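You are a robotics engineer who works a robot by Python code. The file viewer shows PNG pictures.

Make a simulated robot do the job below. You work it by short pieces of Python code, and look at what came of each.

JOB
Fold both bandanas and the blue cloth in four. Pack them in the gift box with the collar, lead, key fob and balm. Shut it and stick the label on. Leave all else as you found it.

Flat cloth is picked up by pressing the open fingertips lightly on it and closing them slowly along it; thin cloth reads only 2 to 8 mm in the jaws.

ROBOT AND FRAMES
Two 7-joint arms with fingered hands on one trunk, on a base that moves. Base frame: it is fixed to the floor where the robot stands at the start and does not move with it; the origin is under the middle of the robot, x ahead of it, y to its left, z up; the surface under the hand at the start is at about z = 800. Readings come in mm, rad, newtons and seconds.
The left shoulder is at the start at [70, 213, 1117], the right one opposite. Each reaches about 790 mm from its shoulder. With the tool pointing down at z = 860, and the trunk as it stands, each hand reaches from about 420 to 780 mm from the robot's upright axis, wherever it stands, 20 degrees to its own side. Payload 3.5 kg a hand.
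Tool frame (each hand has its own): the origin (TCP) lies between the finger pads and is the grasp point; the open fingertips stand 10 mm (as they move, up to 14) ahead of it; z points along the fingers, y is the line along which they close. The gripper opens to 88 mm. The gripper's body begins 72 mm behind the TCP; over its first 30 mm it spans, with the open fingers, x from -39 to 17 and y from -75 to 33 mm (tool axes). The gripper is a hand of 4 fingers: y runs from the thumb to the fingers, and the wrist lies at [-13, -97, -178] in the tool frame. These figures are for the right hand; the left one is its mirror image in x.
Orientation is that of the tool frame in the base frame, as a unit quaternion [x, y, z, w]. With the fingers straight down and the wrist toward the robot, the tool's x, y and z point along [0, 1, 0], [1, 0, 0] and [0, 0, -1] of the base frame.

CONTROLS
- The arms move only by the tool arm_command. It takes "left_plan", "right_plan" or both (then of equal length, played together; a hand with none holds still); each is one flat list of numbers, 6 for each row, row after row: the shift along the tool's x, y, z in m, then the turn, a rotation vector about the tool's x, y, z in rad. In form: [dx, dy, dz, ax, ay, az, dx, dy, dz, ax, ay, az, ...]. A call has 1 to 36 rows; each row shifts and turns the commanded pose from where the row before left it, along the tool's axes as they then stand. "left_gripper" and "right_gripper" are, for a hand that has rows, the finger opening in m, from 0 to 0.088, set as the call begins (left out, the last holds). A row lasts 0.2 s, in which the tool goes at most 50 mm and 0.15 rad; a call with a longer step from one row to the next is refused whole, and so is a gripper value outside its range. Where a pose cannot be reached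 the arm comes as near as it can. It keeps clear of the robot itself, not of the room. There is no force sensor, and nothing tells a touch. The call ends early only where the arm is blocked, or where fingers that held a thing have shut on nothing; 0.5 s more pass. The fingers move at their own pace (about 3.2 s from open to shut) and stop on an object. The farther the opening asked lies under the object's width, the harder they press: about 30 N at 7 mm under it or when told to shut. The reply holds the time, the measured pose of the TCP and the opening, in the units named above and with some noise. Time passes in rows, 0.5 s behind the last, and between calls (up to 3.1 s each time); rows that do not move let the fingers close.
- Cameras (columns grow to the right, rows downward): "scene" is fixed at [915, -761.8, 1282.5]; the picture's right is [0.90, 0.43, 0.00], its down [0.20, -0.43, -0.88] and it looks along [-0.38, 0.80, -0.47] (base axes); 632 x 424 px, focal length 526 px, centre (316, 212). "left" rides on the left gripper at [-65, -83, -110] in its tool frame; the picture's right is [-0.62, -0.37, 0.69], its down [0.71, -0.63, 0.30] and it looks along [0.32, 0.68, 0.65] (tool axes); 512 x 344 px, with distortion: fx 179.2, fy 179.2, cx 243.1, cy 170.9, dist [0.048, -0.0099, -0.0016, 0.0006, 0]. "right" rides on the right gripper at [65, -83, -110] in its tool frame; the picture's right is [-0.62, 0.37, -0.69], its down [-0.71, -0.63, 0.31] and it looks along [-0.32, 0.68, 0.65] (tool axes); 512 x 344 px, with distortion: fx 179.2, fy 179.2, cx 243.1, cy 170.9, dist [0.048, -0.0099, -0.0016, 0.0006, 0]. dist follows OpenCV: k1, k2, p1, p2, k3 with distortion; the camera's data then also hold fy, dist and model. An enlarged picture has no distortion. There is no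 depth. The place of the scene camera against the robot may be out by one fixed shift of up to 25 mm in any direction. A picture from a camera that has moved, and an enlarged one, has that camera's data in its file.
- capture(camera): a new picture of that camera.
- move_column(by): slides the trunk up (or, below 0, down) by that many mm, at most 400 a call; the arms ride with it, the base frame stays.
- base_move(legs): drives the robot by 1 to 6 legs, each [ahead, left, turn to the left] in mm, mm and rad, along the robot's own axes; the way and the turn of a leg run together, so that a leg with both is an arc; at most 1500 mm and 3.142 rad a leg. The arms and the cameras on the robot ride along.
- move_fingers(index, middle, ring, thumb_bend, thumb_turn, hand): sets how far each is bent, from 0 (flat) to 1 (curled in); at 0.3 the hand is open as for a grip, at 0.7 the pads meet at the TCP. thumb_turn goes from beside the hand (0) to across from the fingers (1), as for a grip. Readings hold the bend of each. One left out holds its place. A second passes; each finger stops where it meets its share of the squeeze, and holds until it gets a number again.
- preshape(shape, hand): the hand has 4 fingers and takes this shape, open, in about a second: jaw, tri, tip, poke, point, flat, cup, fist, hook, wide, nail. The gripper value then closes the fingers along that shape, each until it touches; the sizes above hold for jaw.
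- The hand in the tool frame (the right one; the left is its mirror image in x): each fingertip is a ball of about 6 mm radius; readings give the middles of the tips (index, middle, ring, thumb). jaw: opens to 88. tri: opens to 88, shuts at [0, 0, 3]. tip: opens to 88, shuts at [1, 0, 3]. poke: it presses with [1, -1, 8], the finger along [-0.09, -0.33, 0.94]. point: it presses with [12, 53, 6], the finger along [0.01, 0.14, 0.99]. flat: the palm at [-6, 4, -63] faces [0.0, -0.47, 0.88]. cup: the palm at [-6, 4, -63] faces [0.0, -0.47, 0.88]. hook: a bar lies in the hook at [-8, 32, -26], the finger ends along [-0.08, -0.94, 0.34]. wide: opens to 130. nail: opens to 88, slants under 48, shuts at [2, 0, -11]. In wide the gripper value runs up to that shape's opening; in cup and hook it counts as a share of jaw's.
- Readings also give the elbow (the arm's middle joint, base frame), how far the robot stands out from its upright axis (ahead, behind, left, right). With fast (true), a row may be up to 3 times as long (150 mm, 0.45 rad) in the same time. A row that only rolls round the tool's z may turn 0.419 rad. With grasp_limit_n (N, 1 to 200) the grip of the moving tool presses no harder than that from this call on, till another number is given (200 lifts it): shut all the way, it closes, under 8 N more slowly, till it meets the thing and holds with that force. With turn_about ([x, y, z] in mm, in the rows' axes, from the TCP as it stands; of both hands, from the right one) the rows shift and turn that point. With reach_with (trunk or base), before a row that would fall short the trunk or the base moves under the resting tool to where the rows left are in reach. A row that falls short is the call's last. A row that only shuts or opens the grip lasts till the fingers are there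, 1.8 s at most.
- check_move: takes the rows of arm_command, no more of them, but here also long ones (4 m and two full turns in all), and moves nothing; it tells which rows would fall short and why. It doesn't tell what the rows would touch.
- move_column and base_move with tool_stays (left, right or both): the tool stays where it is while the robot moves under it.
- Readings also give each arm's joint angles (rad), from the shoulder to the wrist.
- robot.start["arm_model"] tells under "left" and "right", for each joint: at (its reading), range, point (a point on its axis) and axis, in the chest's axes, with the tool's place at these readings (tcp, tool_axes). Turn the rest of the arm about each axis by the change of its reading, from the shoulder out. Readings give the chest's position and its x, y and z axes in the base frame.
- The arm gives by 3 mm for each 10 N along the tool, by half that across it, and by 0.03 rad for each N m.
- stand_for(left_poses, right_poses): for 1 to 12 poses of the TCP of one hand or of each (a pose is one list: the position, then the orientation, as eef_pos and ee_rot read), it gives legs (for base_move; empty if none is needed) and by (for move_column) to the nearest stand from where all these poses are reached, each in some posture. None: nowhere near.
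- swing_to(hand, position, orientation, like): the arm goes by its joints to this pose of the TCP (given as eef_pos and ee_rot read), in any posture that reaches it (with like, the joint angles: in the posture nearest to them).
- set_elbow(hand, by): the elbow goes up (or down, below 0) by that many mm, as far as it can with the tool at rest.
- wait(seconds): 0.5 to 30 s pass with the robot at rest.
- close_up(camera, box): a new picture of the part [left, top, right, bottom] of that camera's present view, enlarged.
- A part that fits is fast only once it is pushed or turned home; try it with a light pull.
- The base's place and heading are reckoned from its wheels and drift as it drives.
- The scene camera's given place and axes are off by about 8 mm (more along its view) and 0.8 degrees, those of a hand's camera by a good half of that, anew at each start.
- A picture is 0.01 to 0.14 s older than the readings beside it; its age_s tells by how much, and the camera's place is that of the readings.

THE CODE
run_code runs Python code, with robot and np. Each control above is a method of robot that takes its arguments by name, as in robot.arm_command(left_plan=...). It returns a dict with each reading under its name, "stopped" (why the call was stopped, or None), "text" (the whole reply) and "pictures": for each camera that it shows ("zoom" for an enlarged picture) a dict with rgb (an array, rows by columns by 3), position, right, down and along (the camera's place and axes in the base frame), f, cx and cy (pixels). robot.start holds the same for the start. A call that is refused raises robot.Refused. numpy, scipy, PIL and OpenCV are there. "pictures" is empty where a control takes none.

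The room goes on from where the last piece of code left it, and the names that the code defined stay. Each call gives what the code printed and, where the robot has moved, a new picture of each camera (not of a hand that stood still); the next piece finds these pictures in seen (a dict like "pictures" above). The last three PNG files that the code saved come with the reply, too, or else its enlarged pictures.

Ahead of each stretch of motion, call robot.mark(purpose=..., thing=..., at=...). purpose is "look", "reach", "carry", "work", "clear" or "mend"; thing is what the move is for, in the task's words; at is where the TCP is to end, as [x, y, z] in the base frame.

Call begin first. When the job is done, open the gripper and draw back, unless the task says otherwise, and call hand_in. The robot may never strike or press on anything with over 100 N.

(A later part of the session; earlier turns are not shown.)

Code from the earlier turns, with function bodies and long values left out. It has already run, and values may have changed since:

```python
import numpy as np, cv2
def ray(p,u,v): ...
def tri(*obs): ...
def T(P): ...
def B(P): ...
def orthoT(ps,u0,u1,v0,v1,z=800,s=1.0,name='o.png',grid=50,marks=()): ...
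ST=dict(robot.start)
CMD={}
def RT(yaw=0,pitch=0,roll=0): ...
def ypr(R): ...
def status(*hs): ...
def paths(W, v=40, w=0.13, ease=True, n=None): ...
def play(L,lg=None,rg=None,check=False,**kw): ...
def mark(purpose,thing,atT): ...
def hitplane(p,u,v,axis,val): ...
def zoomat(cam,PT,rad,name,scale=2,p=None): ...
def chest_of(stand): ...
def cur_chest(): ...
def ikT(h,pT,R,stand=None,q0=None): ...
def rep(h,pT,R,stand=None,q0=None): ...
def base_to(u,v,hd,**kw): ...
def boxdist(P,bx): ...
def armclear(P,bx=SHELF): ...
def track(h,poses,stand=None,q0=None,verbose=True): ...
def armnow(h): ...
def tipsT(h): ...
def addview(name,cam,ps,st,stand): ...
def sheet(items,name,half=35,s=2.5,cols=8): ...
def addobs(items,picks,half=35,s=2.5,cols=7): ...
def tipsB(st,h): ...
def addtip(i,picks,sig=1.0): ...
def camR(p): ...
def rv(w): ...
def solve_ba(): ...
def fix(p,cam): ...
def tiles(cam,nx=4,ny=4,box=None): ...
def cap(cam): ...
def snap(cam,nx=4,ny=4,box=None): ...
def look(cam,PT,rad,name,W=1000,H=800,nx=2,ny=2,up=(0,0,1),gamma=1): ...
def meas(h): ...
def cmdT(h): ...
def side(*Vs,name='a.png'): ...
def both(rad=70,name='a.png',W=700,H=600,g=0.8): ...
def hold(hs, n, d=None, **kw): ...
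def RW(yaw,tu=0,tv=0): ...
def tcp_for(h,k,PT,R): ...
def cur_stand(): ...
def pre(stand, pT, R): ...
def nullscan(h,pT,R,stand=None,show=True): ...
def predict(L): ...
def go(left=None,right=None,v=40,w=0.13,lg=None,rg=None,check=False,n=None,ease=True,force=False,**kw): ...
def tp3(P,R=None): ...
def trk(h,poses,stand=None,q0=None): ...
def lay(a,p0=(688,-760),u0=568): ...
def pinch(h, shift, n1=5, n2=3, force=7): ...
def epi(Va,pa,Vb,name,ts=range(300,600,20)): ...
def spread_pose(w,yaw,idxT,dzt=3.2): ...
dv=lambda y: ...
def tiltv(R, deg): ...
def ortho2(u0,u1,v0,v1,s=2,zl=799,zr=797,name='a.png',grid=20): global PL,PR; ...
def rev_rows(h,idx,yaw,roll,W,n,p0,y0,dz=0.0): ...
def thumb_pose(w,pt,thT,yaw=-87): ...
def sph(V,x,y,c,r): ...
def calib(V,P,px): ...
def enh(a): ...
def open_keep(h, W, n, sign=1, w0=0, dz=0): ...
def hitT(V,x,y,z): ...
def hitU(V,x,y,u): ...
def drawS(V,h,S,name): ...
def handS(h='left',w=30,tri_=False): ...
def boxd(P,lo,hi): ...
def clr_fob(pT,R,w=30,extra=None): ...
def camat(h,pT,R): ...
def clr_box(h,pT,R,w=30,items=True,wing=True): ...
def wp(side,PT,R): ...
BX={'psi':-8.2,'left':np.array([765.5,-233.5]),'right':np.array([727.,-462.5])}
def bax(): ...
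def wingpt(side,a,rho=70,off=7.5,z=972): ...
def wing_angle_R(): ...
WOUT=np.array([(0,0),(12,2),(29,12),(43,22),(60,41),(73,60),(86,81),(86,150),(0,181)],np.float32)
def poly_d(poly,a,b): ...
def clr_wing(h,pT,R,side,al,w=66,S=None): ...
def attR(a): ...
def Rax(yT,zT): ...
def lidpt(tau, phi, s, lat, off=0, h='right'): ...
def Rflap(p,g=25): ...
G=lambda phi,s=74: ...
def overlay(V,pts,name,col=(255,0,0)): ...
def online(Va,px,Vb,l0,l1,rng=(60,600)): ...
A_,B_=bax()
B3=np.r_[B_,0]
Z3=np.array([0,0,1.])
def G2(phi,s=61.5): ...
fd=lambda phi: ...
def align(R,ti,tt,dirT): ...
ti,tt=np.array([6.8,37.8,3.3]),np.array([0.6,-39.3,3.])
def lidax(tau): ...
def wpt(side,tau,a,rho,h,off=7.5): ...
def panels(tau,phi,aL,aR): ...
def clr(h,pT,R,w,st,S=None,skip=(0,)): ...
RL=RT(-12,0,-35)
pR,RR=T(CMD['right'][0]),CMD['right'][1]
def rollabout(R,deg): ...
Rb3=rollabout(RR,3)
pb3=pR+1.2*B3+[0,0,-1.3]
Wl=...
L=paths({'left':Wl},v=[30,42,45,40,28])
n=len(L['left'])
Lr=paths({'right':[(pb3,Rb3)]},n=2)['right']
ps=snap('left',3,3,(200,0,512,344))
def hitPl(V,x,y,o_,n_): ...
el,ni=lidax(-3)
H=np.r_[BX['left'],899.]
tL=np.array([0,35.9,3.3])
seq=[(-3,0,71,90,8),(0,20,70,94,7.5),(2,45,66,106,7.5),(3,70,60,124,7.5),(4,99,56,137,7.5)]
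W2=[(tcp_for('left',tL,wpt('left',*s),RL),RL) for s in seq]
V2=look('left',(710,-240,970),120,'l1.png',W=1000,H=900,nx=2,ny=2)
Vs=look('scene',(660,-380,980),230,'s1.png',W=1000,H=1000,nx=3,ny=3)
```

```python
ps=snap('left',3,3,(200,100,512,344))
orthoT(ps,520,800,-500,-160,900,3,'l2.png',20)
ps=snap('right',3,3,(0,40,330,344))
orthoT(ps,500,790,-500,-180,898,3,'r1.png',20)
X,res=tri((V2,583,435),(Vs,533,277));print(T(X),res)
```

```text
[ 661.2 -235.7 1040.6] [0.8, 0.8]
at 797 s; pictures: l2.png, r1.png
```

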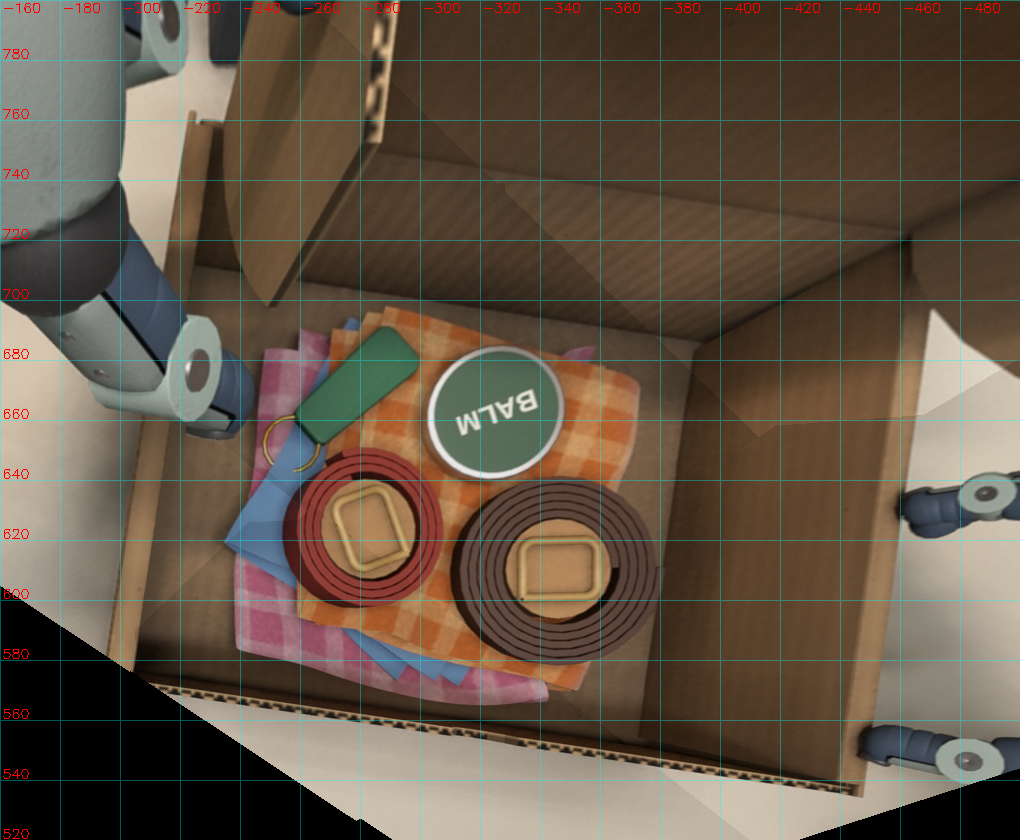

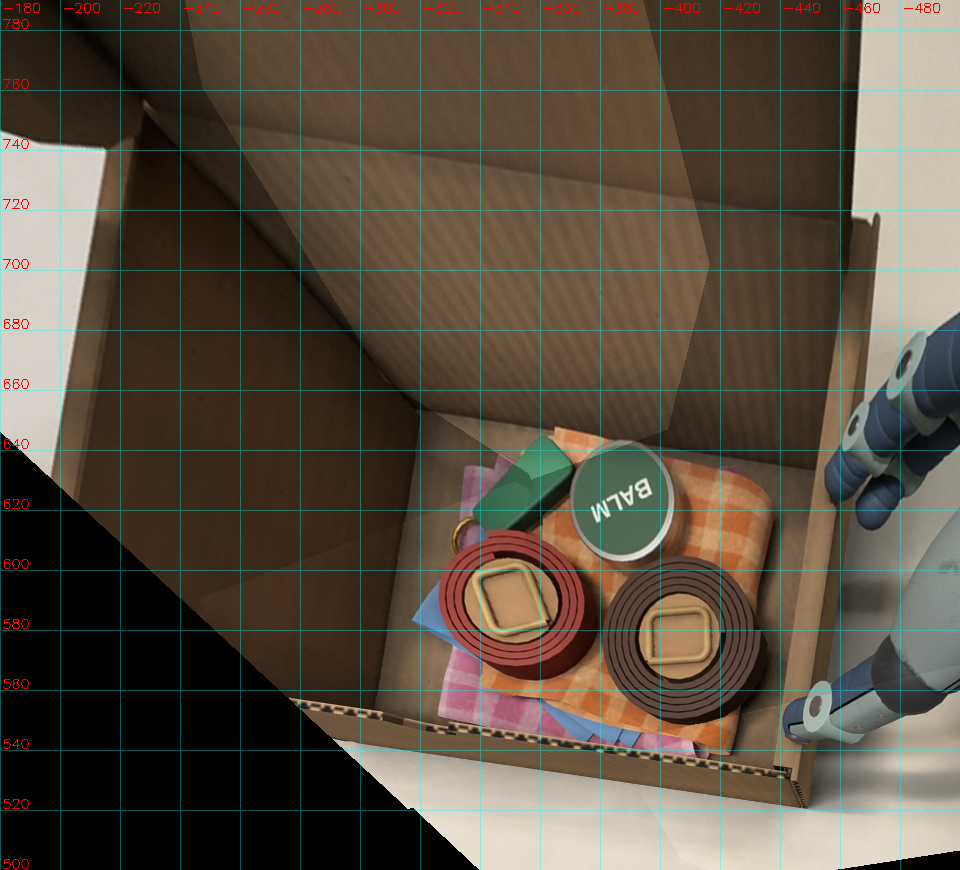

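```python
BX['psi']=-8.6;BX['left']=np.array([759.,-237.]);BX['right']=np.array([718.5,-463.5])
A_,B_=bax();A3=np.r_[A_,0];B3=np.r_[B_,0]
HL=np.r_[BX['left'],899.]
I0=T(CMD['left'][0])+T(RL@tL)
def dragp(dt,lat=0):
    d=I0-HL;a,z,b=d@A3,d[2],d@B3;t=np.radians(dt)
    return HL+(a*np.cos(t)-z*np.sin(t))*A3+(a*np.sin(t)+z*np.cos(t))*Z3+(b+lat)*B3
W3=[(tcp_for('left',tL,dragp(d),RL),RL) for d in (10,20,31)]
mark('work','gift box lid',tcp_for('left',tL,dragp(54),RL))
r=go(left=W3,v=14)
status();print(tipsT('right'));print(tipsT('left'),ST['left_fingertips'])
V2=look('right',(670,-465,920),80,'r1.png',W=1000,H=900,nx=2,ny=2,gamma=0.8)
Vs=look('scene',(640,-380,960),230,'s1.png',W=1000,H=1000,nx=3,ny=3)
```

```text
left T [ 605.6 -211.5  984.1] ypr [-11.9   0.2 -34.7] w 61.6 err [ 0.6  0.  -0.1] elb [ 341.8  105.9 1096. ] q [2.71, 1.62, 0.8, 2.3, 1.02, -0.12, -0.55]
right T [ 585.8 -458.4  904.7] ypr [-13.1  -3.3  36.5] w 65.6 err [ 1.1 -1.8  6.4] elb [ 384.3 -745.3 1242.1] q [2.17, 0.43, 0.82, 2.23, 0.39, 0.5, 0.25]
t 799.6 stopped None base T [ 149.2 -376.3] -11.7 chest z 1100.3
[[ 625.  -460.4  904.6]
 [ 622.6 -470.6  896. ]
 [ 571.5 -501.   929.9]
 [ 547.  -447.3  905. ]]
[[ 640.5 -220.9  982. ]
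 [ 608.9 -182.8 1011.9]
 [ 608.3 -167.4 1010.8]
 [ 568.7 -205.1  981.6]] [[-0.4, 36.1, 3.0], [7.8, -2.6, -39.2], [20.7, -6.4, -46.8], [0.2, -37.5, 2.8]]
at 800 s; pictures: scene, left, r1.png, s1.png
```

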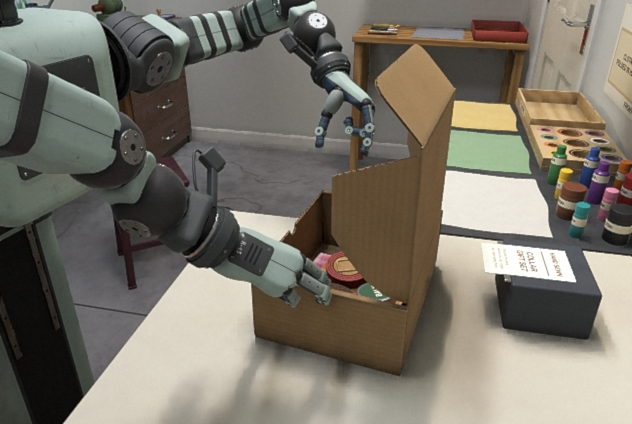

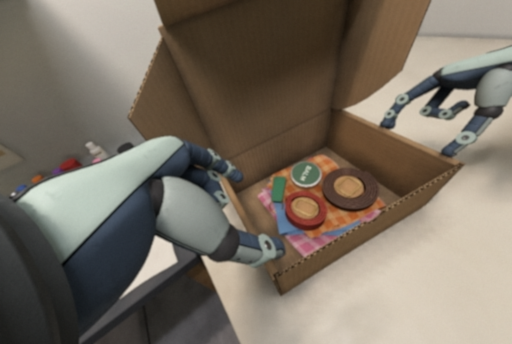

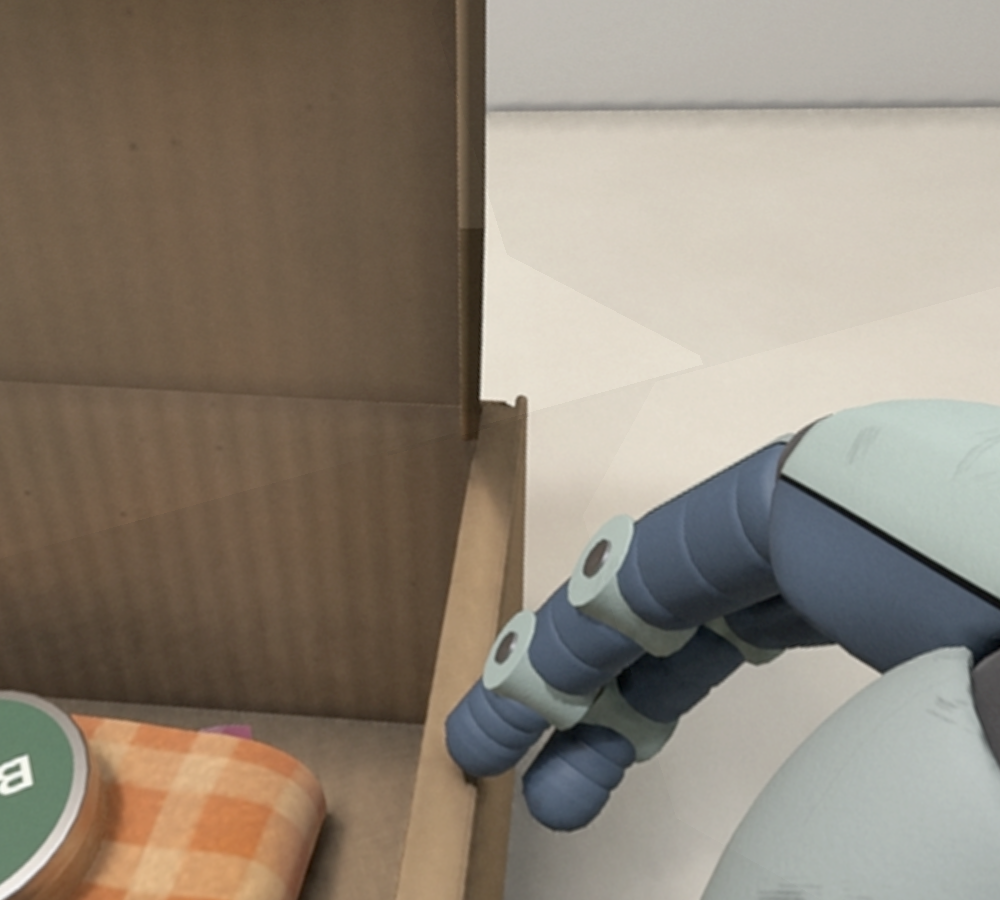

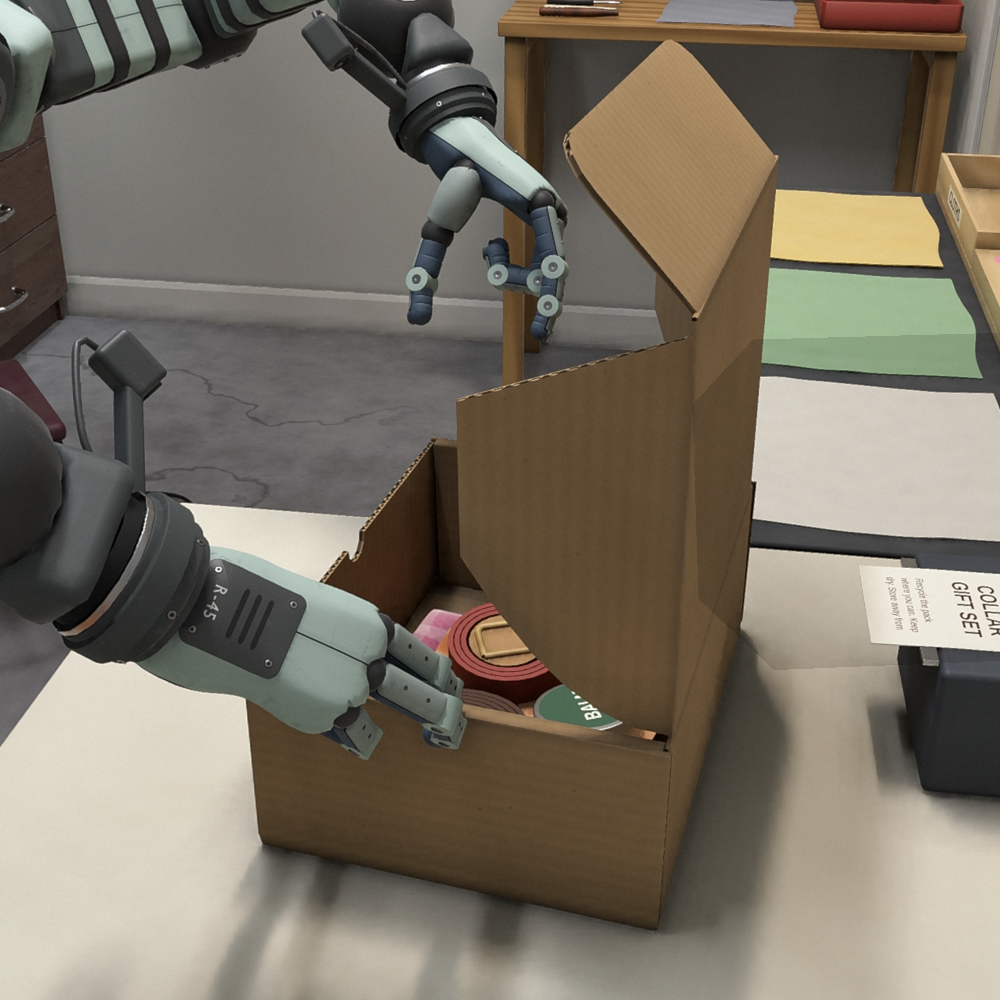

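```python
V2=look('left',(725,-205,1000),130,'l1.png',W=1000,H=1000,nx=2,ny=2,gamma=0.8)
overlay(V2,[wpt('left',1,50,r_,h_,0) for r_,h_ in WOUT]+[wpt('left',1,50,0,188,0)],'l1.png')
el,ni=lidax(1)
pts=[wpt('right',1,83,r_,h_,0) for r_,h_ in WOUT]+[o+a*e1+b*e2 for k,(o,e1,e2,pl) in panels(1,42,50,83).items() if k in('lid','flap') for a,b in pl]+[wpt('left',1,50,86,150,0)]
overlay(Vs,pts,'s1.png');
```

```text
at 800 s; pictures: l1.png, s1.png
```

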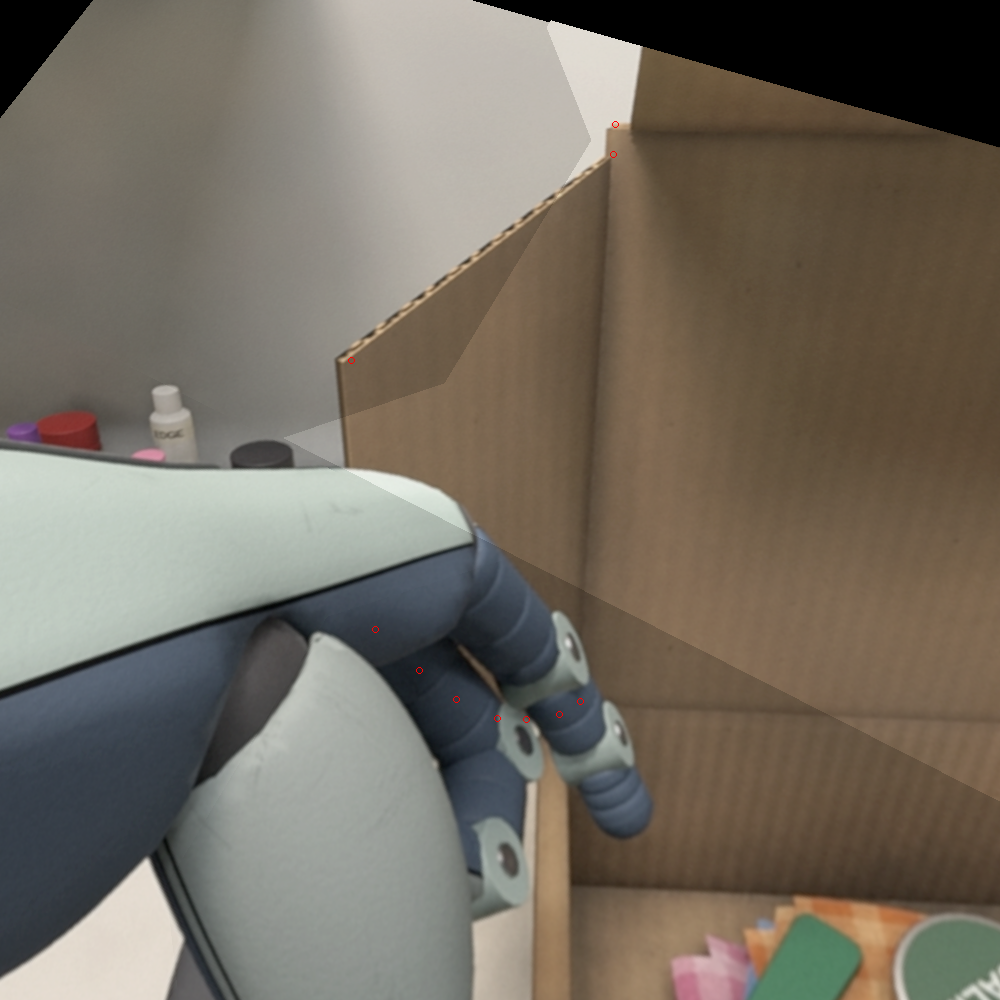

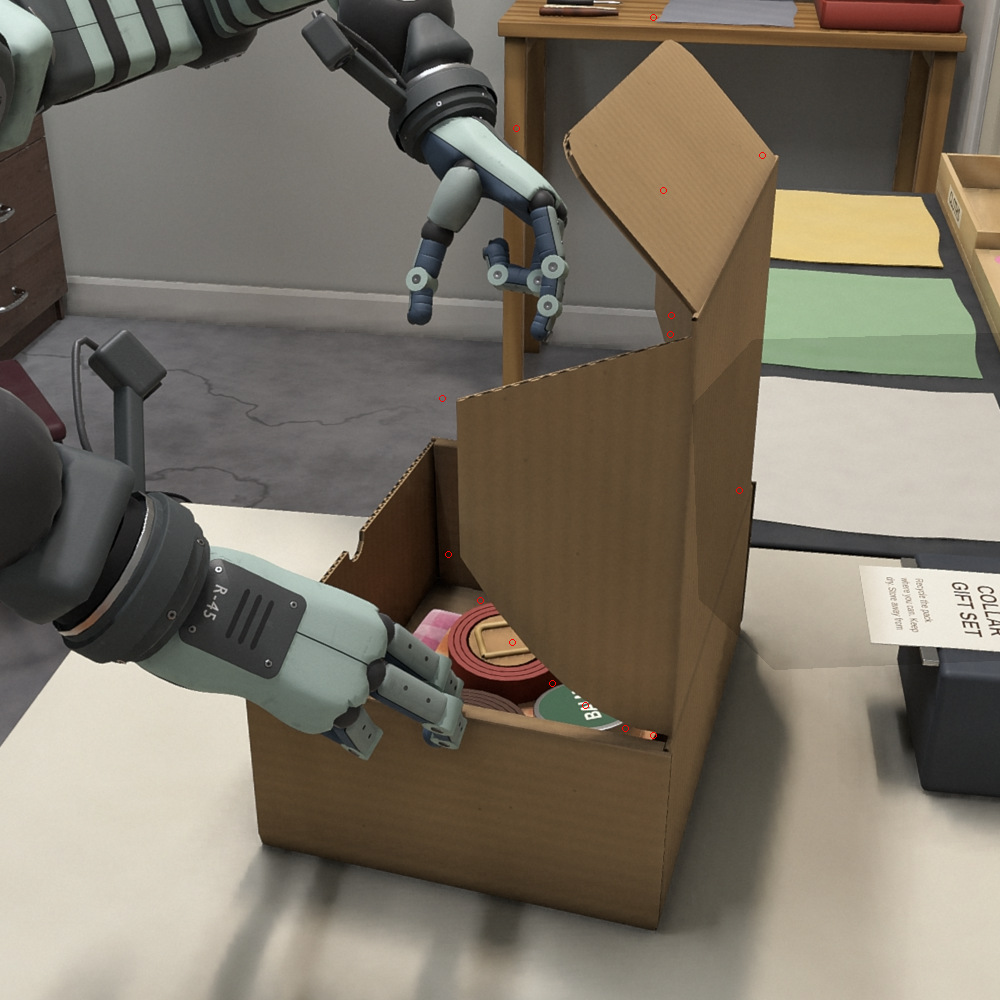

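```python
tT=np.array([0.2,-37.5,2.8]);tL=np.array([0,36.,3.2])
def cgrip(tau,a,hi,pitch,yaw=-20,roll=-35,extra=0):
    R=RT(yaw,pitch,roll);el,ni=lidax(tau)
    Pi=HL+hi*el-7.5*ni;Pt=Pi+T(R@(tT-tL))
    ar=np.radians(a);n=-np.cos(ar)*ni+np.sin(ar)*B3
    k=(7.5+extra-(Pt-HL)@n)/(B3@n);Pi=Pi+k*B3;Pt=Pt+k*B3
    return tcp_for('left',tL,Pi,R),R,dict(lat_i=round(k,1),rho=round((Pt-HL)@ni),h=round((Pt-HL)@el),zt=round(Pt[2]-899))
Rc=RT(-20,0,-35)
App=[((622,-160,998),RT(-14,0,-35)),((682,-138,1015),RT(-18,0,-35)),(tcp_for('left',tT,wpt('left',0,49,68,126,20),Rc),Rc)]
Fo=[(tcp_for('left',tT,wpt('left',0,a,rho,h_),Rc),Rc) for a,rho,h_ in [(49,68,126),(72,60,128)]]
for p,R in App: print(np.round(p),clr('left',p,R,60,(0,42,49,83),skip=(0,16)),clr('left',p,R,60,(0,42,49,83),skip=(1,)))
for (p,R),a in zip(Fo,(49,72)): print(p,clr('left',p,R,60,(0,42,a,83),skip=(0,16)))
CG=[]
for tau,a,hi,pt in [(1,96,130,0),(15,96,122,4),(34,95,113,9),(50,94,106,12),(68,91,102,12)]:
    p,R,info=cgrip(tau,a,hi,pt);CG.append((p,R));print(tau,p,info,clr('left',p,R,60,(tau,42,a,90),skip=(0,16)),'R',{k:v for k,v in clr('right',np.array([585.8,-458.4,904.7]),Rb3,66,(tau,42,a,90),skip=(0,16)).items() if k in('flap','lid')})
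L=paths({'left':App+Fo+CG[:1]},v=[35,35,28,18,16,14])
print([min([v[0] for v in clr('left',T(p),R,60,(0,42,49,83),skip=(27,)).values()]+[99]) for p,R in L['left'][:9]])
trk('left',App+Fo+CG)
```

```text
[ 622 -160  998] {} {}
[ 682 -138 1015] {'wl': (22, 1, 17)} {'wl': (17, 0, 17)}
[ 766. -184. 1027.] {'wl': (14, 17, 49)} {'wl': (13, 16, 49)}
[ 756.4 -191.8 1027.4] {'wl': (2, 17, 36)}
[ 744.4 -214.9 1029.4] {'lid': (23, 1, 19), 'wl': (4, 17, 13)}
1 [ 728.9 -237.7 1031.7] {'lat_i': np.float64(-14.1), 'rho': 64, 'h': 131, 'zt': 130} {'lid': (9, 1, 7), 'flap': (15, 3, 51), 'wl': (5, 17, 9)} R {}
15 [ 699.6 -233.1 1018.9] {'lat_i': np.float64(-14.0), 'rho': 63, 'h': 136, 'zt': 115} {'lid': (12, 1, 7), 'flap': (21, 25, 61), 'wl': (5, 17, 9)} R {}
34 [ 667.7 -226.6  993.8] {'lat_i': np.float64(-12.3), 'rho': 58, 'h': 143, 'zt': 87} {'lid': (14, 1, 6), 'wl': (5, 17, 7)} R {}
50 [ 648.9 -222.   968. ] {'lat_i': np.float64(-10.5), 'rho': 49, 'h': 150, 'zt': 59} {'lid': (15, 1, 5), 'wl': (5, 17, 6)} R {'flap': (15, 25, 123)}
68 [ 634.1 -216.9  939.2] {'lat_i': np.float64(-7.7), 'rho': 33, 'h': 162, 'zt': 30} {'lid': (15, 1, 4), 'flap': (24, 18, 85), 'wl': (5, 17, 4)} R {'lid': (20, 1, 29)}
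[99, 99, 17, 14, 99, 20, 15, 12, -4]
   l [ 622 -160  998] [-14.  -0. -35.] OK q 2.73 1.66 0.85 2.09 1.13 -0.28 -0.77 elb [ 336.  109. 1089.] j5 [ 507.    0. 1183.] {'shelf': 656} cam [ 544. -130. 1125.]
   l [ 682 -138 1015] [-18.  -0. -35.] OK q 2.63 1.41 0.76 1.74 0.93 -0.50 -0.91 elb [ 369.   94. 1149.] j5 [ 572.   15. 1200.] {'shelf': 656} cam [ 606. -103. 1142.]
   l [ 766. -184. 1027.] [-20.  -0. -35.] OK q 2.33 1.04 0.80 1.41 0.61 -0.65 -0.78 elb [ 441.   34. 1200.] j5 [ 654.  -34. 1206.] {'shelf': 656} cam [ 691. -146. 1155.]
   l [ 756. -192. 1027.] [-20.  -0. -35.] OK q 2.35 1.06 0.81 1.47 0.62 -0.61 -0.77 elb [ 436.   38. 1199.] j5 [ 645.  -39. 1206.] {'shelf': 656} cam [ 682. -154. 1155.]
   l [ 744. -215. 1029.] [-20.  -0. -35.] OK q 2.36 1.07 0.83 1.57 0.63 -0.54 -0.71 elb [ 434.   40. 1200.] j5 [ 635.  -57. 1208.] {'shelf': 656} cam [ 670. -177. 1157.]
   l [ 729. -238. 1032.] [-20.  -0. -35.] OK q 2.38 1.08 0.86 1.67 0.63 -0.47 -0.64 elb [ 431.   42. 1202.] j5 [ 622.  -75. 1211.] {'shelf': 656} cam [ 654. -200. 1159.]
   l [ 700. -233. 1019.] [-20.   4. -35.] OK q 2.43 1.23 0.84 1.86 0.64 -0.35 -0.68 elb [ 405.   69. 1177.] j5 [ 587.  -60. 1190.] {'shelf': 656} cam [ 617. -192. 1140.]
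   l [ 668. -227.  994.] [-20.   9. -35.] OK q 2.45 1.43 0.82 2.05 0.63 -0.21 -0.78 elb [ 372.   94. 1136.] j5 [ 548.  -42. 1154.] {'shelf': 656} cam [ 575. -182. 1107.]
   l [ 649. -222.  968.] [-20.  12. -35.] OK q 2.43 1.56 0.79 2.14 0.60 -0.13 -0.88 elb [ 350.  105. 1104.] j5 [ 526.  -32. 1120.] {'shelf': 656} cam [ 551. -176. 1075.]
   l [ 634. -217.  939.] [-20.  12. -35.] OK q 2.40 1.64 0.75 2.18 0.59 -0.10 -0.96 elb [ 335.  109. 1085.] j5 [ 513.  -25. 1092.] {'shelf': 656} cam [ 536. -171. 1047.]
at 800 s; pictures: none, as the robot has not moved
```

```python
mark('mend','gift box lid and left side flap',CG[2][0])
r=go(left=App+Fo+CG[:3],v=[35,35,28,18,16,15,14,13])
status();print(tipsT('right'));print(tipsT('left'),ST['left_fingertips'])
V2=look('right',(670,-462,920),80,'r1.png',W=1000,H=900,nx=2,ny=2,gamma=0.8)
V3=look('left',(690,-228,950),100,'l1.png',W=1000,H=900,nx=2,ny=2,gamma=0.8)
Vs=look('scene',(640,-380,960),230,'s1.png',W=1000,H=1000,nx=3,ny=3)
```

```text
left T [ 671.3 -224.   999. ] ypr [-19.1  10.  -35.2] w 54.0 err [3.6 2.6 5.2] elb [ 368.9   95.5 1129.2] q [2.42, 1.46, 0.89, 2.06, 0.66, -0.19, -0.78]
right T [ 586.  -457.3  904.9] ypr [-13.   -3.3  36.3] w 65.2 err [ 1.3 -0.7  6.6] elb [ 384.3 -745.3 1242.1] q [2.17, 0.43, 0.82, 2.23, 0.39, 0.5, 0.25]
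t 803.6 stopped None base T [ 149.2 -376.3] -11.7 chest z 1101.0
[[ 625.2 -459.3  904.8]
 [ 622.9 -469.5  896.2]
 [ 571.8 -499.9  930.3]
 [ 547.7 -447.1  905.1]]
[[ 705.7 -236.9 1002.1]
 [ 674.  -192.9 1028.6]
 [ 676.3 -177.5 1025. ]
 [ 649.6 -216.5  992.6]] [[1.2, 36.7, 3.3], [7.2, -2.4, -42.3], [21.4, -5.9, -48.6], [1.3, -23.7, 2.0]]
at 804 s; pictures: scene, left, r1.png, l1.png, s1.png
```

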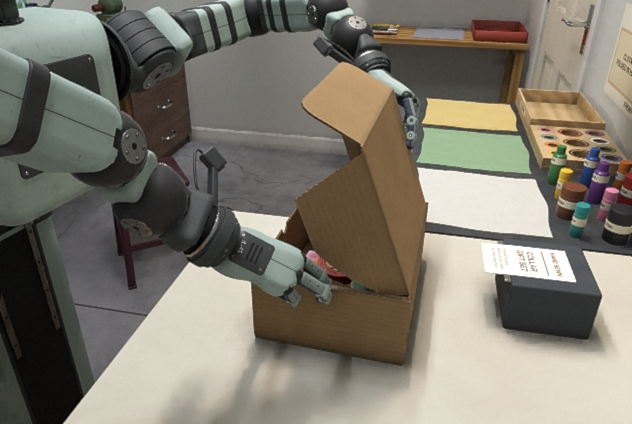

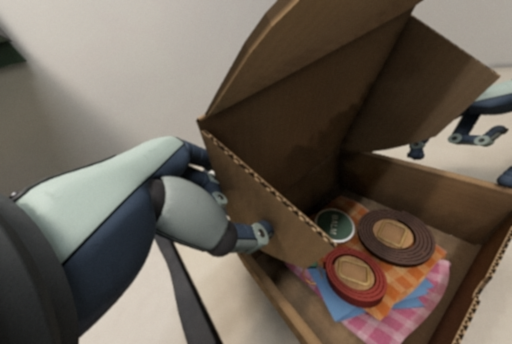

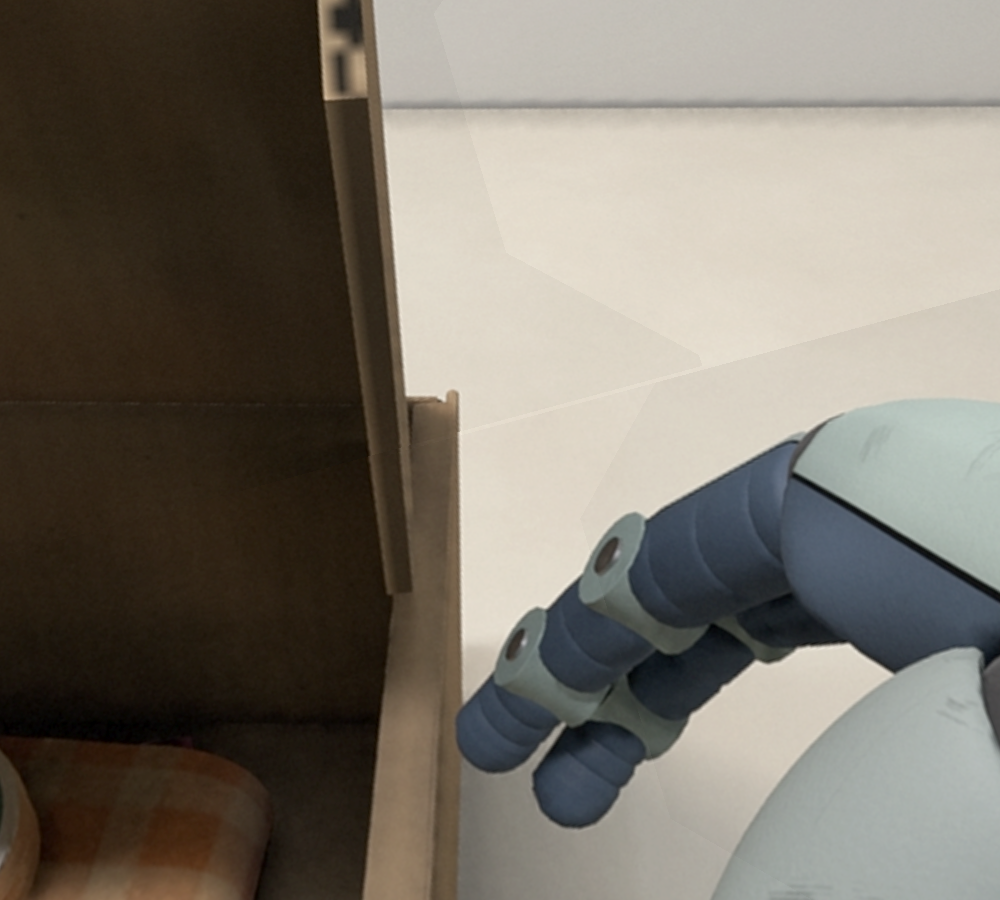

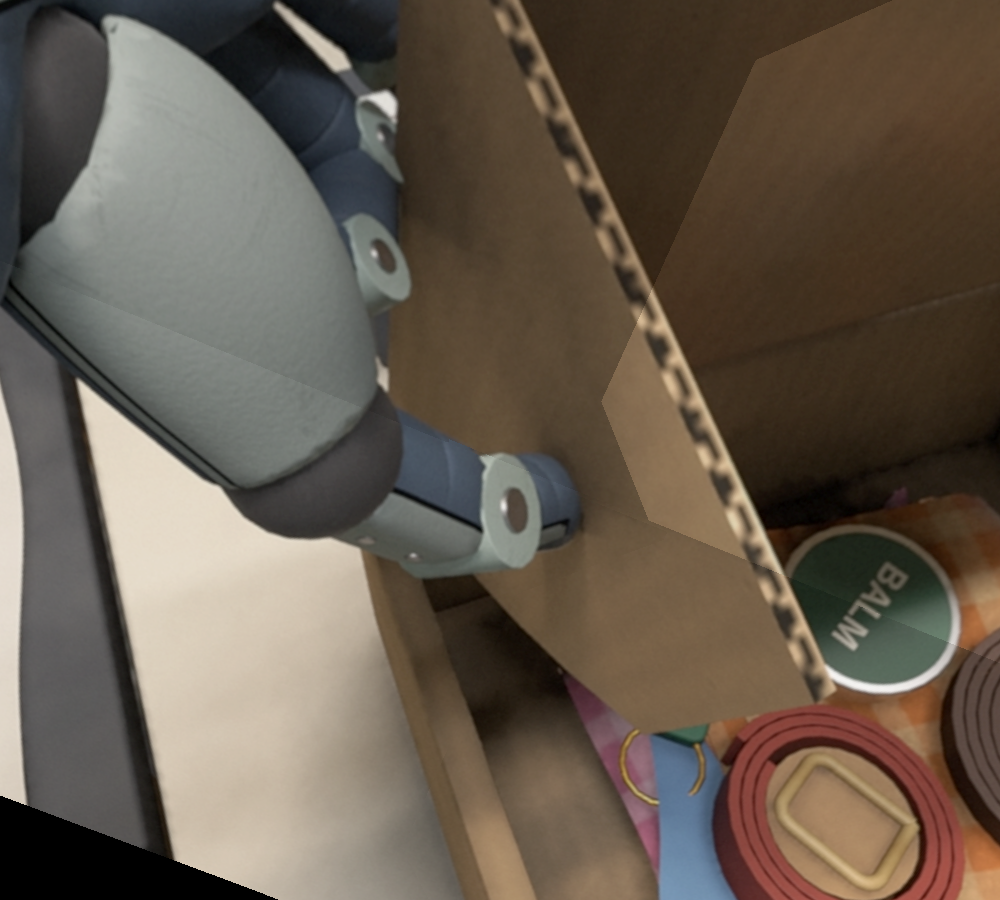

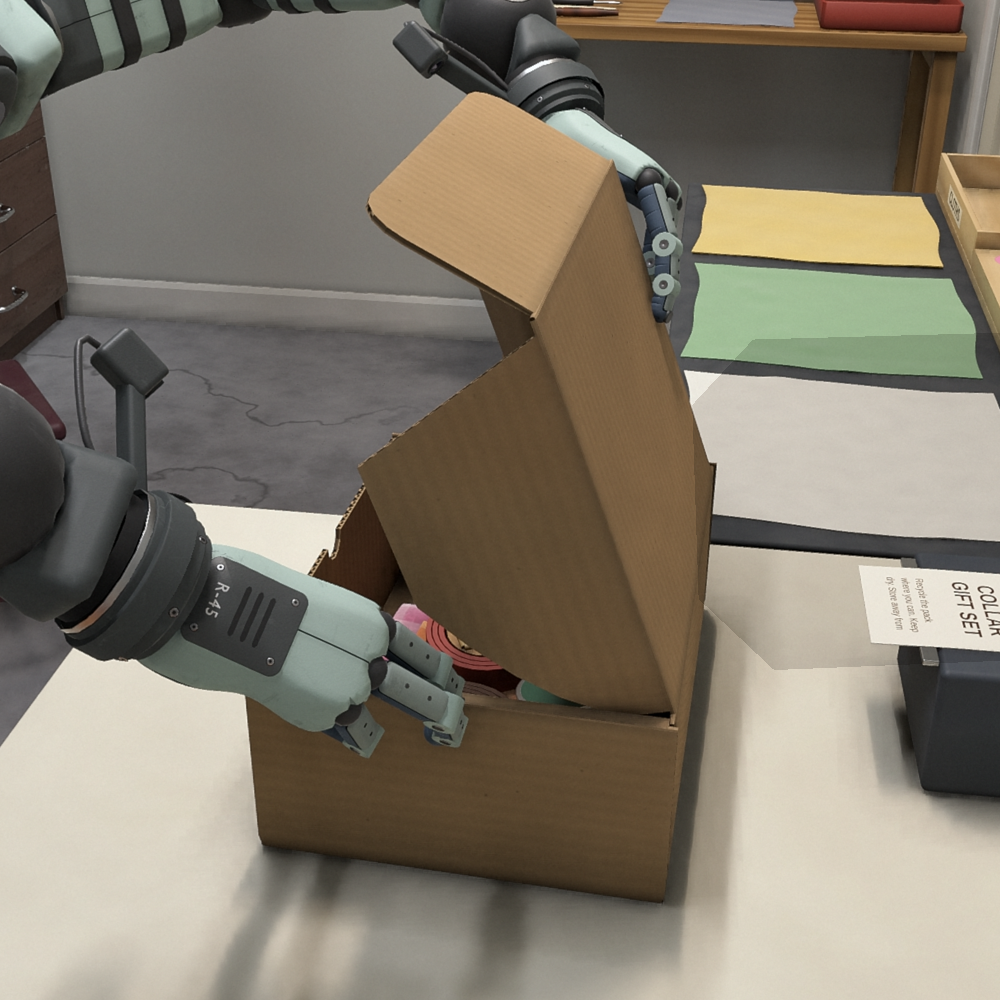

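```python
ps=snap('right',3,3,(0,40,330,344))
orthoT(ps,500,790,-500,-180,898,3,'r1.png',20)
ps=snap('left',3,3,(200,100,512,344))
orthoT(ps,520,800,-500,-160,900,3,'l2.png',20)
V2=look('right',(585,-448,900),70,'r2.png',W=1000,H=900,nx=2,ny=2,gamma=0.8)
```

```text
at 804 s; pictures: r1.png, l2.png, r2.png
```

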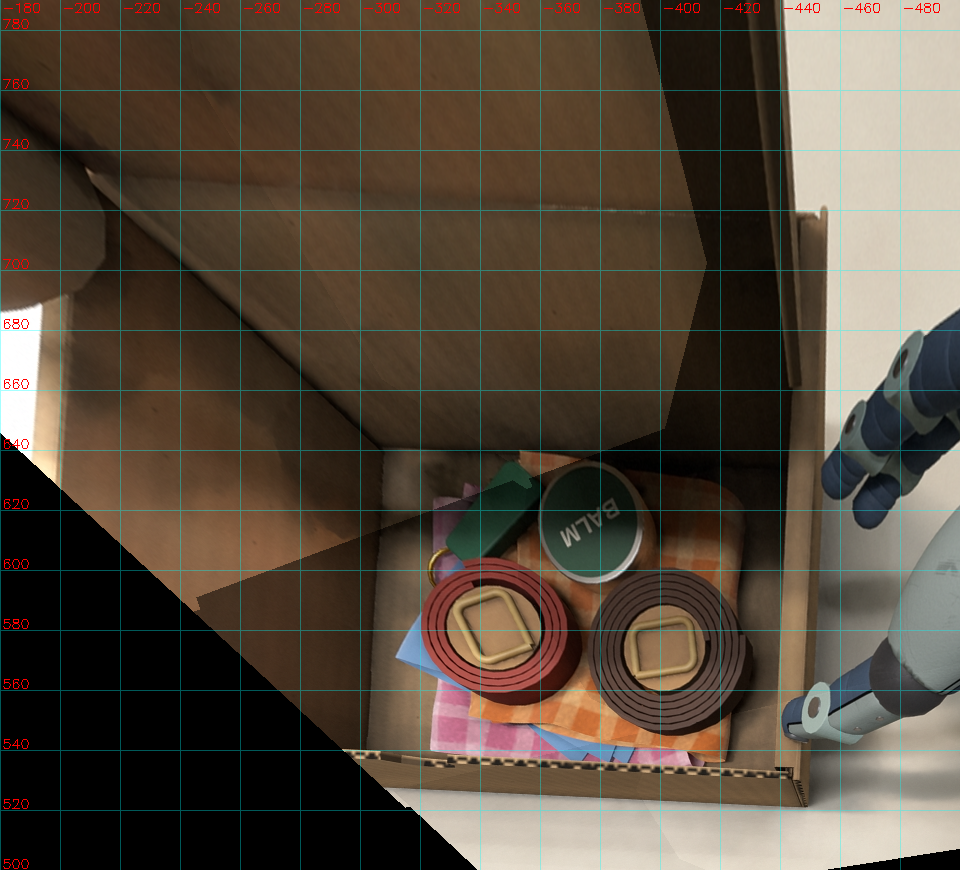

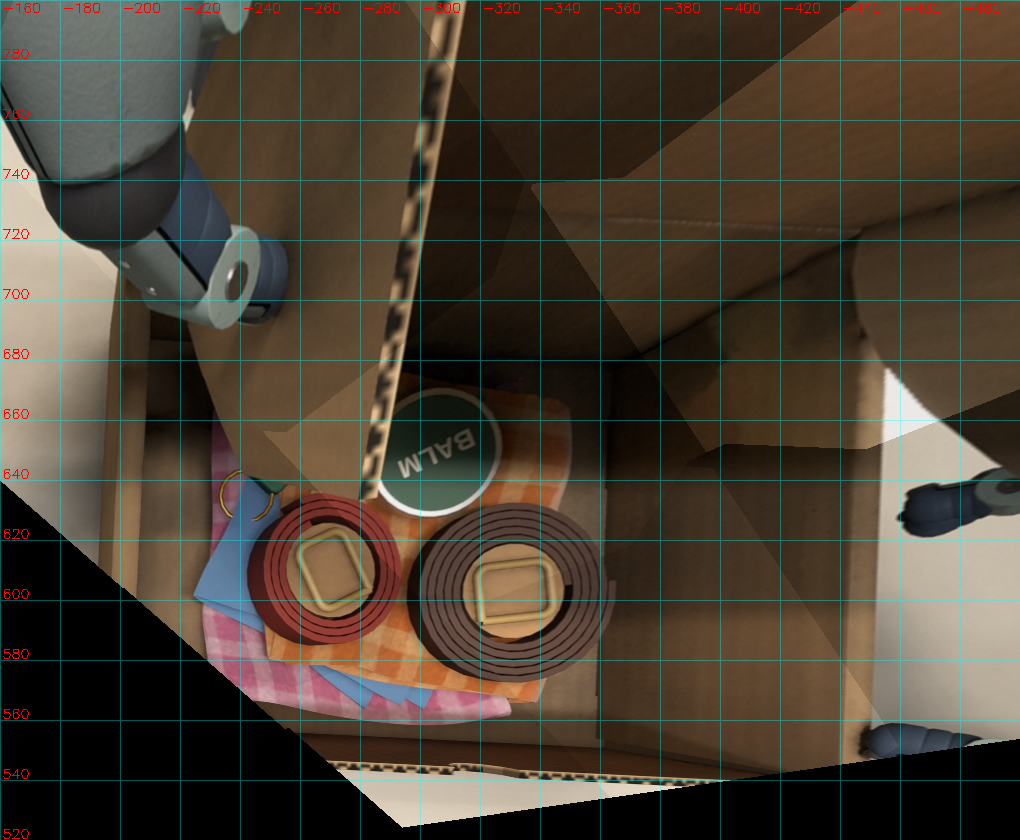

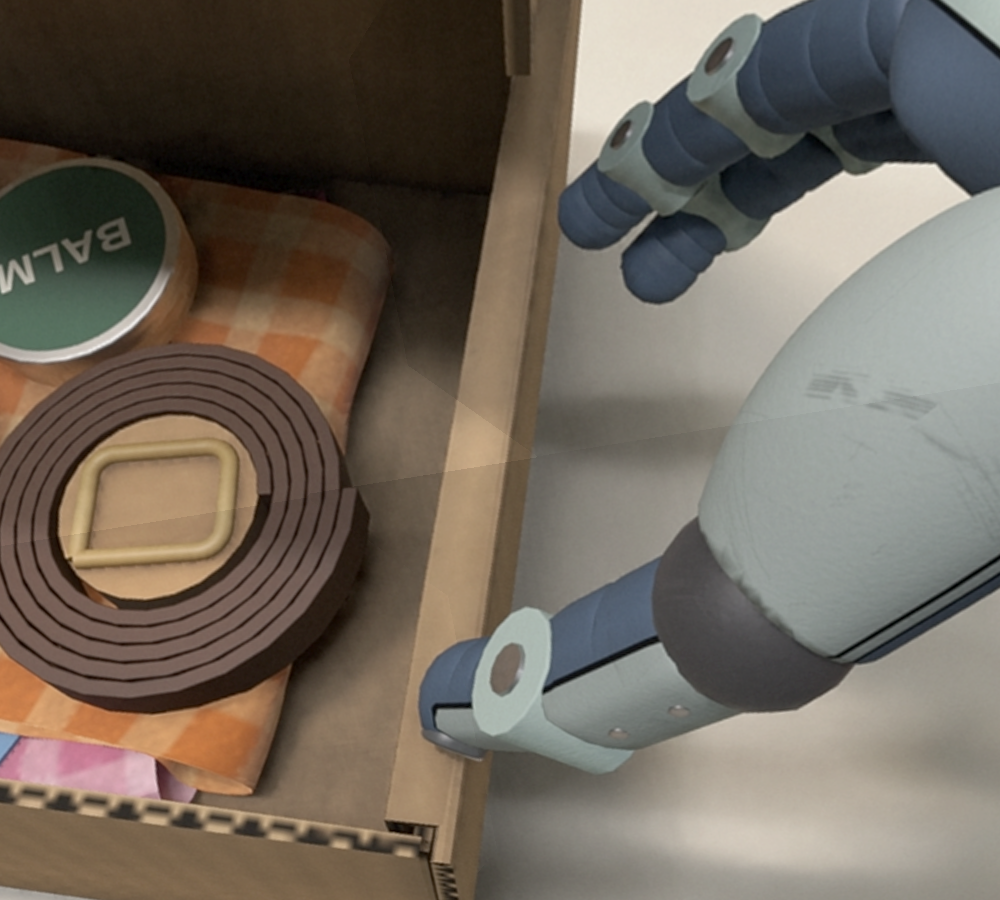

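```python
BX['psi']=-2.9;BX['left']=np.array([736.5,-214.4]);BX['right']=np.array([721.,-443.8])
A_,B_=bax();A3=np.r_[A_,0];B3=np.r_[B_,0];HL=np.r_[BX['left'],899.]
def brace(roll,Pt,Pi):
    R=align(RT(-3,0,roll),ti,tt,np.array(Pi,float)-Pt);return tcp_for('right',tt,Pt,R),R
print('thumb cmd now',T(CMD['right'][0])+T(CMD['right'][1]@tt),'index',T(CMD['right'][0])+T(CMD['right'][1]@ti))
BR=[brace(28,np.array([546.5,-445.6,898.5]),(624,-452,901.5)),brace(18,np.array([546.5,-444.7,898.5]),(624,-447,900)),brace(6,np.array([546.5,-443.6,898.3]),(624,-446.4,896.3))]
SR=np.vstack([handS('right',66),[[-6.6,39,2.7,6]]]);SR[:3,0]=[6.8,6.5,6];SR[4]=[-8,47,-36,10];SR[8]=[-21,-5,-46,8];SR[9]=[-22,20,-35,9]
for (p,R) in BR: print(p,ypr(R))
pu,Ru=BR[-1]
for tau in (16,22,30,36,40):
    print(tau,[(a,clr('right',pu+[0,0,6.5],Ru,66,(tau,42,100,a),S=SR,skip=(0,16)).get('wr')) for a in (88,92,96)],{k:v for k,v in clr('right',pu+[0,0,6.5],Ru,66,(tau,42,100,94),S=SR,skip=(0,16)).items() if k in('flap','lid')})
trk('right',BR)
for tau,a,hi,pt in [(16,100,112,7),(26,99,112,8),(36,98,110,10)]:
    p,R,info=cgrip(tau,a,hi,pt,yaw=-15);print(tau,p,info)
print(T(CMD['left'][0]))
```

```text
thumb cmd now [ 546.9 -445.3  898. ] index [ 623.2 -458.1  898. ]
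[ 585.  -453.6  901. ] [-8.9  0.2 28.2]
[ 585.4 -450.4  901.1] [-6.1 -0.1 18.1]
[ 585.5 -449.1  900. ] [-6.7 -1.7  5.8]
16 [(88, (-1, 2, 23)), (92, (4, 2, 25)), (96, (9, 2, 27))] {}
22 [(88, (-1, 2, 15)), (92, (4, 2, 17)), (96, (8, 2, 19))] {}
30 [(88, (-3, 1, 4)), (92, (2, 1, 7)), (96, (6, 1, 11))] {'flap': (24, 22, 150)}
36 [(88, (-3, 1, -2)), (92, (1, 1, 3)), (96, (6, 1, 8))] {'flap': (8, 22, 141)}
40 [(88, (-3, 1, -2)), (92, (1, 1, 3)), (96, (5, 1, 7))] {'lid': (24, 10, 63), 'flap': (4, 24, 134)}
   r [ 585. -454.  901.] [-9.  0. 28.] OK q 2.21 0.34 0.83 2.21 0.46 0.49 0.21 elb [ 389. -718. 1257.] j5 [ 458. -558. 1117.] {'shelf': 154} cam [ 503. -436. 1028.]
   r [ 585. -450.  901.] [-6. -0. 18.] OK q 2.28 0.19 0.86 2.16 0.60 0.38 0.27 elb [ 393. -676. 1279.] j5 [ 461. -519. 1134.] {'shelf': 180} cam [ 506. -414. 1026.]
   r [ 585. -449.  900.] [-7. -2.  6.] OK q 2.34 0.01 0.90 2.07 0.77 0.21 0.34 elb [ 395. -620. 1294.] j5 [ 462. -467. 1145.] {'shelf': 213} cam [ 513. -387. 1019.]
16 [ 677.5 -221.3 1006.9] {'lat_i': np.float64(-19.2), 'rho': 63, 'h': 123, 'zt': 101}
26 [ 659.  -218.8 1000.5] {'lat_i': np.float64(-17.7), 'rho': 61, 'h': 134, 'zt': 94}
36 [ 643.  -216.4  988.7] {'lat_i': np.float64(-16.0), 'rho': 57, 'h': 141, 'zt': 81}
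[ 667.7 -226.6  993.8]
at 804 s; pictures: none, as the robot has not moved
```

```python
tm=np.array([-6.7,39.1,3.1])
def brace2(roll,Pt,Pm):
    R=align(RT(3,0,roll),tm,tt,np.array(Pm,float)-Pt);return tcp_for('right',tt,Pt,R),R
BR=[brace2(28,np.array([546.8,-445.2,898.2]),(624,-465,897)),brace2(16,np.array([546.6,-444.4,898.3]),(624,-455,901)),brace2(10,np.array([546.5,-443.7,898.3]),(624,-447.5,900)),brace2(10,np.array([546.5,-443.7,898.3]),(624,-447,896))]
for (p,R) in BR: print(p,ypr(R),'index',p+T(R@ti))
pu,Ru=BR[-1]
SR[1:3,3]=7.5
for tau in (16,22,30,36,40):
    print(tau,[(a,clr('right',pu+[0,0,6.5],Ru,66,(tau,42,100,a),S=SR,skip=(0,16)).get('wr')) for a in (94,98,102)],{k:v for k,v in clr('right',pu+[0,0,6.5],Ru,66,(tau,42,100,98),S=SR,skip=(0,16)).items() if k in('flap','lid')})
trk('right',BR)
```

```text
[ 585.1 -453.7  901.7] [-9.7  1.7 27.5] index [ 623.6 -452.6  903. ]
[ 585.6 -447.6  903.4] [-2.7  3.5 15.7] index [ 623.7 -442.   904.4]
[ 585.7 -443.1  902.7] [2.4 2.2 9.8] index [ 623.2 -434.3  902.1]
[ 585.8 -442.9  900.7] [ 2.8 -0.7 10.1] index [ 623.2 -433.8  898.1]
16 [(94, (-2, 2, 22)), (98, (2, 2, 23)), (102, (7, 2, 25))] {}
22 [(94, (-3, 2, 14)), (98, (1, 1, 15)), (102, (6, 1, 17))] {}
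30 [(94, (-7, 1, 2)), (98, (-2, 1, 3)), (102, (3, 1, 7))] {}
36 [(94, (-7, 1, -7)), (98, (-3, 1, -2)), (102, (1, 1, 3))] {'flap': (22, 21, 138)}
40 [(94, (-8, 1, -7)), (98, (-4, 1, -3)), (102, (0, 1, 2))] {'lid': (22, 3, 62), 'flap': (10, 24, 132)}
   r [ 585. -454.  902.] [-10.   2.  27.] OK q 2.22 0.31 0.83 2.23 0.49 0.53 0.25 elb [ 391. -711. 1260.] j5 [ 455. -551. 1118.] {'shelf': 155} cam [ 501. -432. 1027.]
   r [ 586. -448.  903.] [-3.  4. 16.] OK q 2.29 0.18 0.86 2.18 0.60 0.44 0.21 elb [ 393. -670. 1281.] j5 [ 456. -515. 1133.] {'shelf': 185} cam [ 497. -411. 1022.]
   r [ 586. -443.  903.] [ 2.  2. 10.] OK q 2.31 0.12 0.87 2.13 0.62 0.35 0.13 elb [ 393. -654. 1287.] j5 [ 460. -500. 1140.] {'shelf': 214} cam [ 496. -402. 1019.]
   r [ 586. -443.  901.] [ 3. -1. 10.] OK q 2.30 0.13 0.87 2.10 0.61 0.27 0.10 elb [ 394. -657. 1285.] j5 [ 468. -502. 1142.] {'shelf': 220} cam [ 502. -402. 1021.]
at 804 s; pictures: none, as the robot has not moved
```

```python
pl,Rl,_=cgrip(16,100,112,7,yaw=-16)
mark('mend','gift box right side flap',BR[-1][0])
r=go(left=[(pl,Rl)]*4,right=BR,v=7,w=0.09)
status();print(tipsT('right'));print(tipsT('left'),ST['left_fingertips'])
V2=look('right',(650,-445,915),80,'r1.png',W=1000,H=900,nx=2,ny=2,gamma=0.8)
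V3=look('left',(660,-440,920),110,'l1.png',W=1000,H=800,nx=2,ny=2,gamma=0.8)
Vs=look('scene',(640,-380,960),230,'s1.png',W=1000,H=1000,nx=3,ny=3)
```

```text
left T [ 679.4 -220.9 1007.2] ypr [-16.1   7.  -34.9] w 59.2 err [1.7 1.  0.3] elb [ 377.    90.4 1142. ] q [2.44, 1.42, 0.9, 2.04, 0.72, -0.19, -0.7]
right T [ 588.4 -442.1  906.6] ypr [ 2.5 -0.1 10.2] w 61.6 err [2.5 0.8 5.9] elb [ 392. -657. 1289.] q [2.32, 0.12, 0.87, 2.1, 0.61, 0.27, 0.12]
t 806.0 stopped None base T [ 149.2 -376.3] -11.7 chest z 1100.9
[[ 626.6 -433.3  905.4]
 [ 627.2 -447.3  903.7]
 [ 584.  -471.5  948.8]
 [ 553.2 -446.   903.3]]
[[ 713.9 -232.1 1009.4]
 [ 681.6 -190.8 1036.5]
 [ 683.2 -175.3 1033.7]
 [ 647.1 -212.7 1000.1]] [[0.3, 36.2, 2.5], [7.2, -2.6, -41.3], [21.2, -5.7, -48.1], [0.9, -33.9, 3.1]]
at 806 s; pictures: scene, right, left, r1.png, l1.png, s1.png
```

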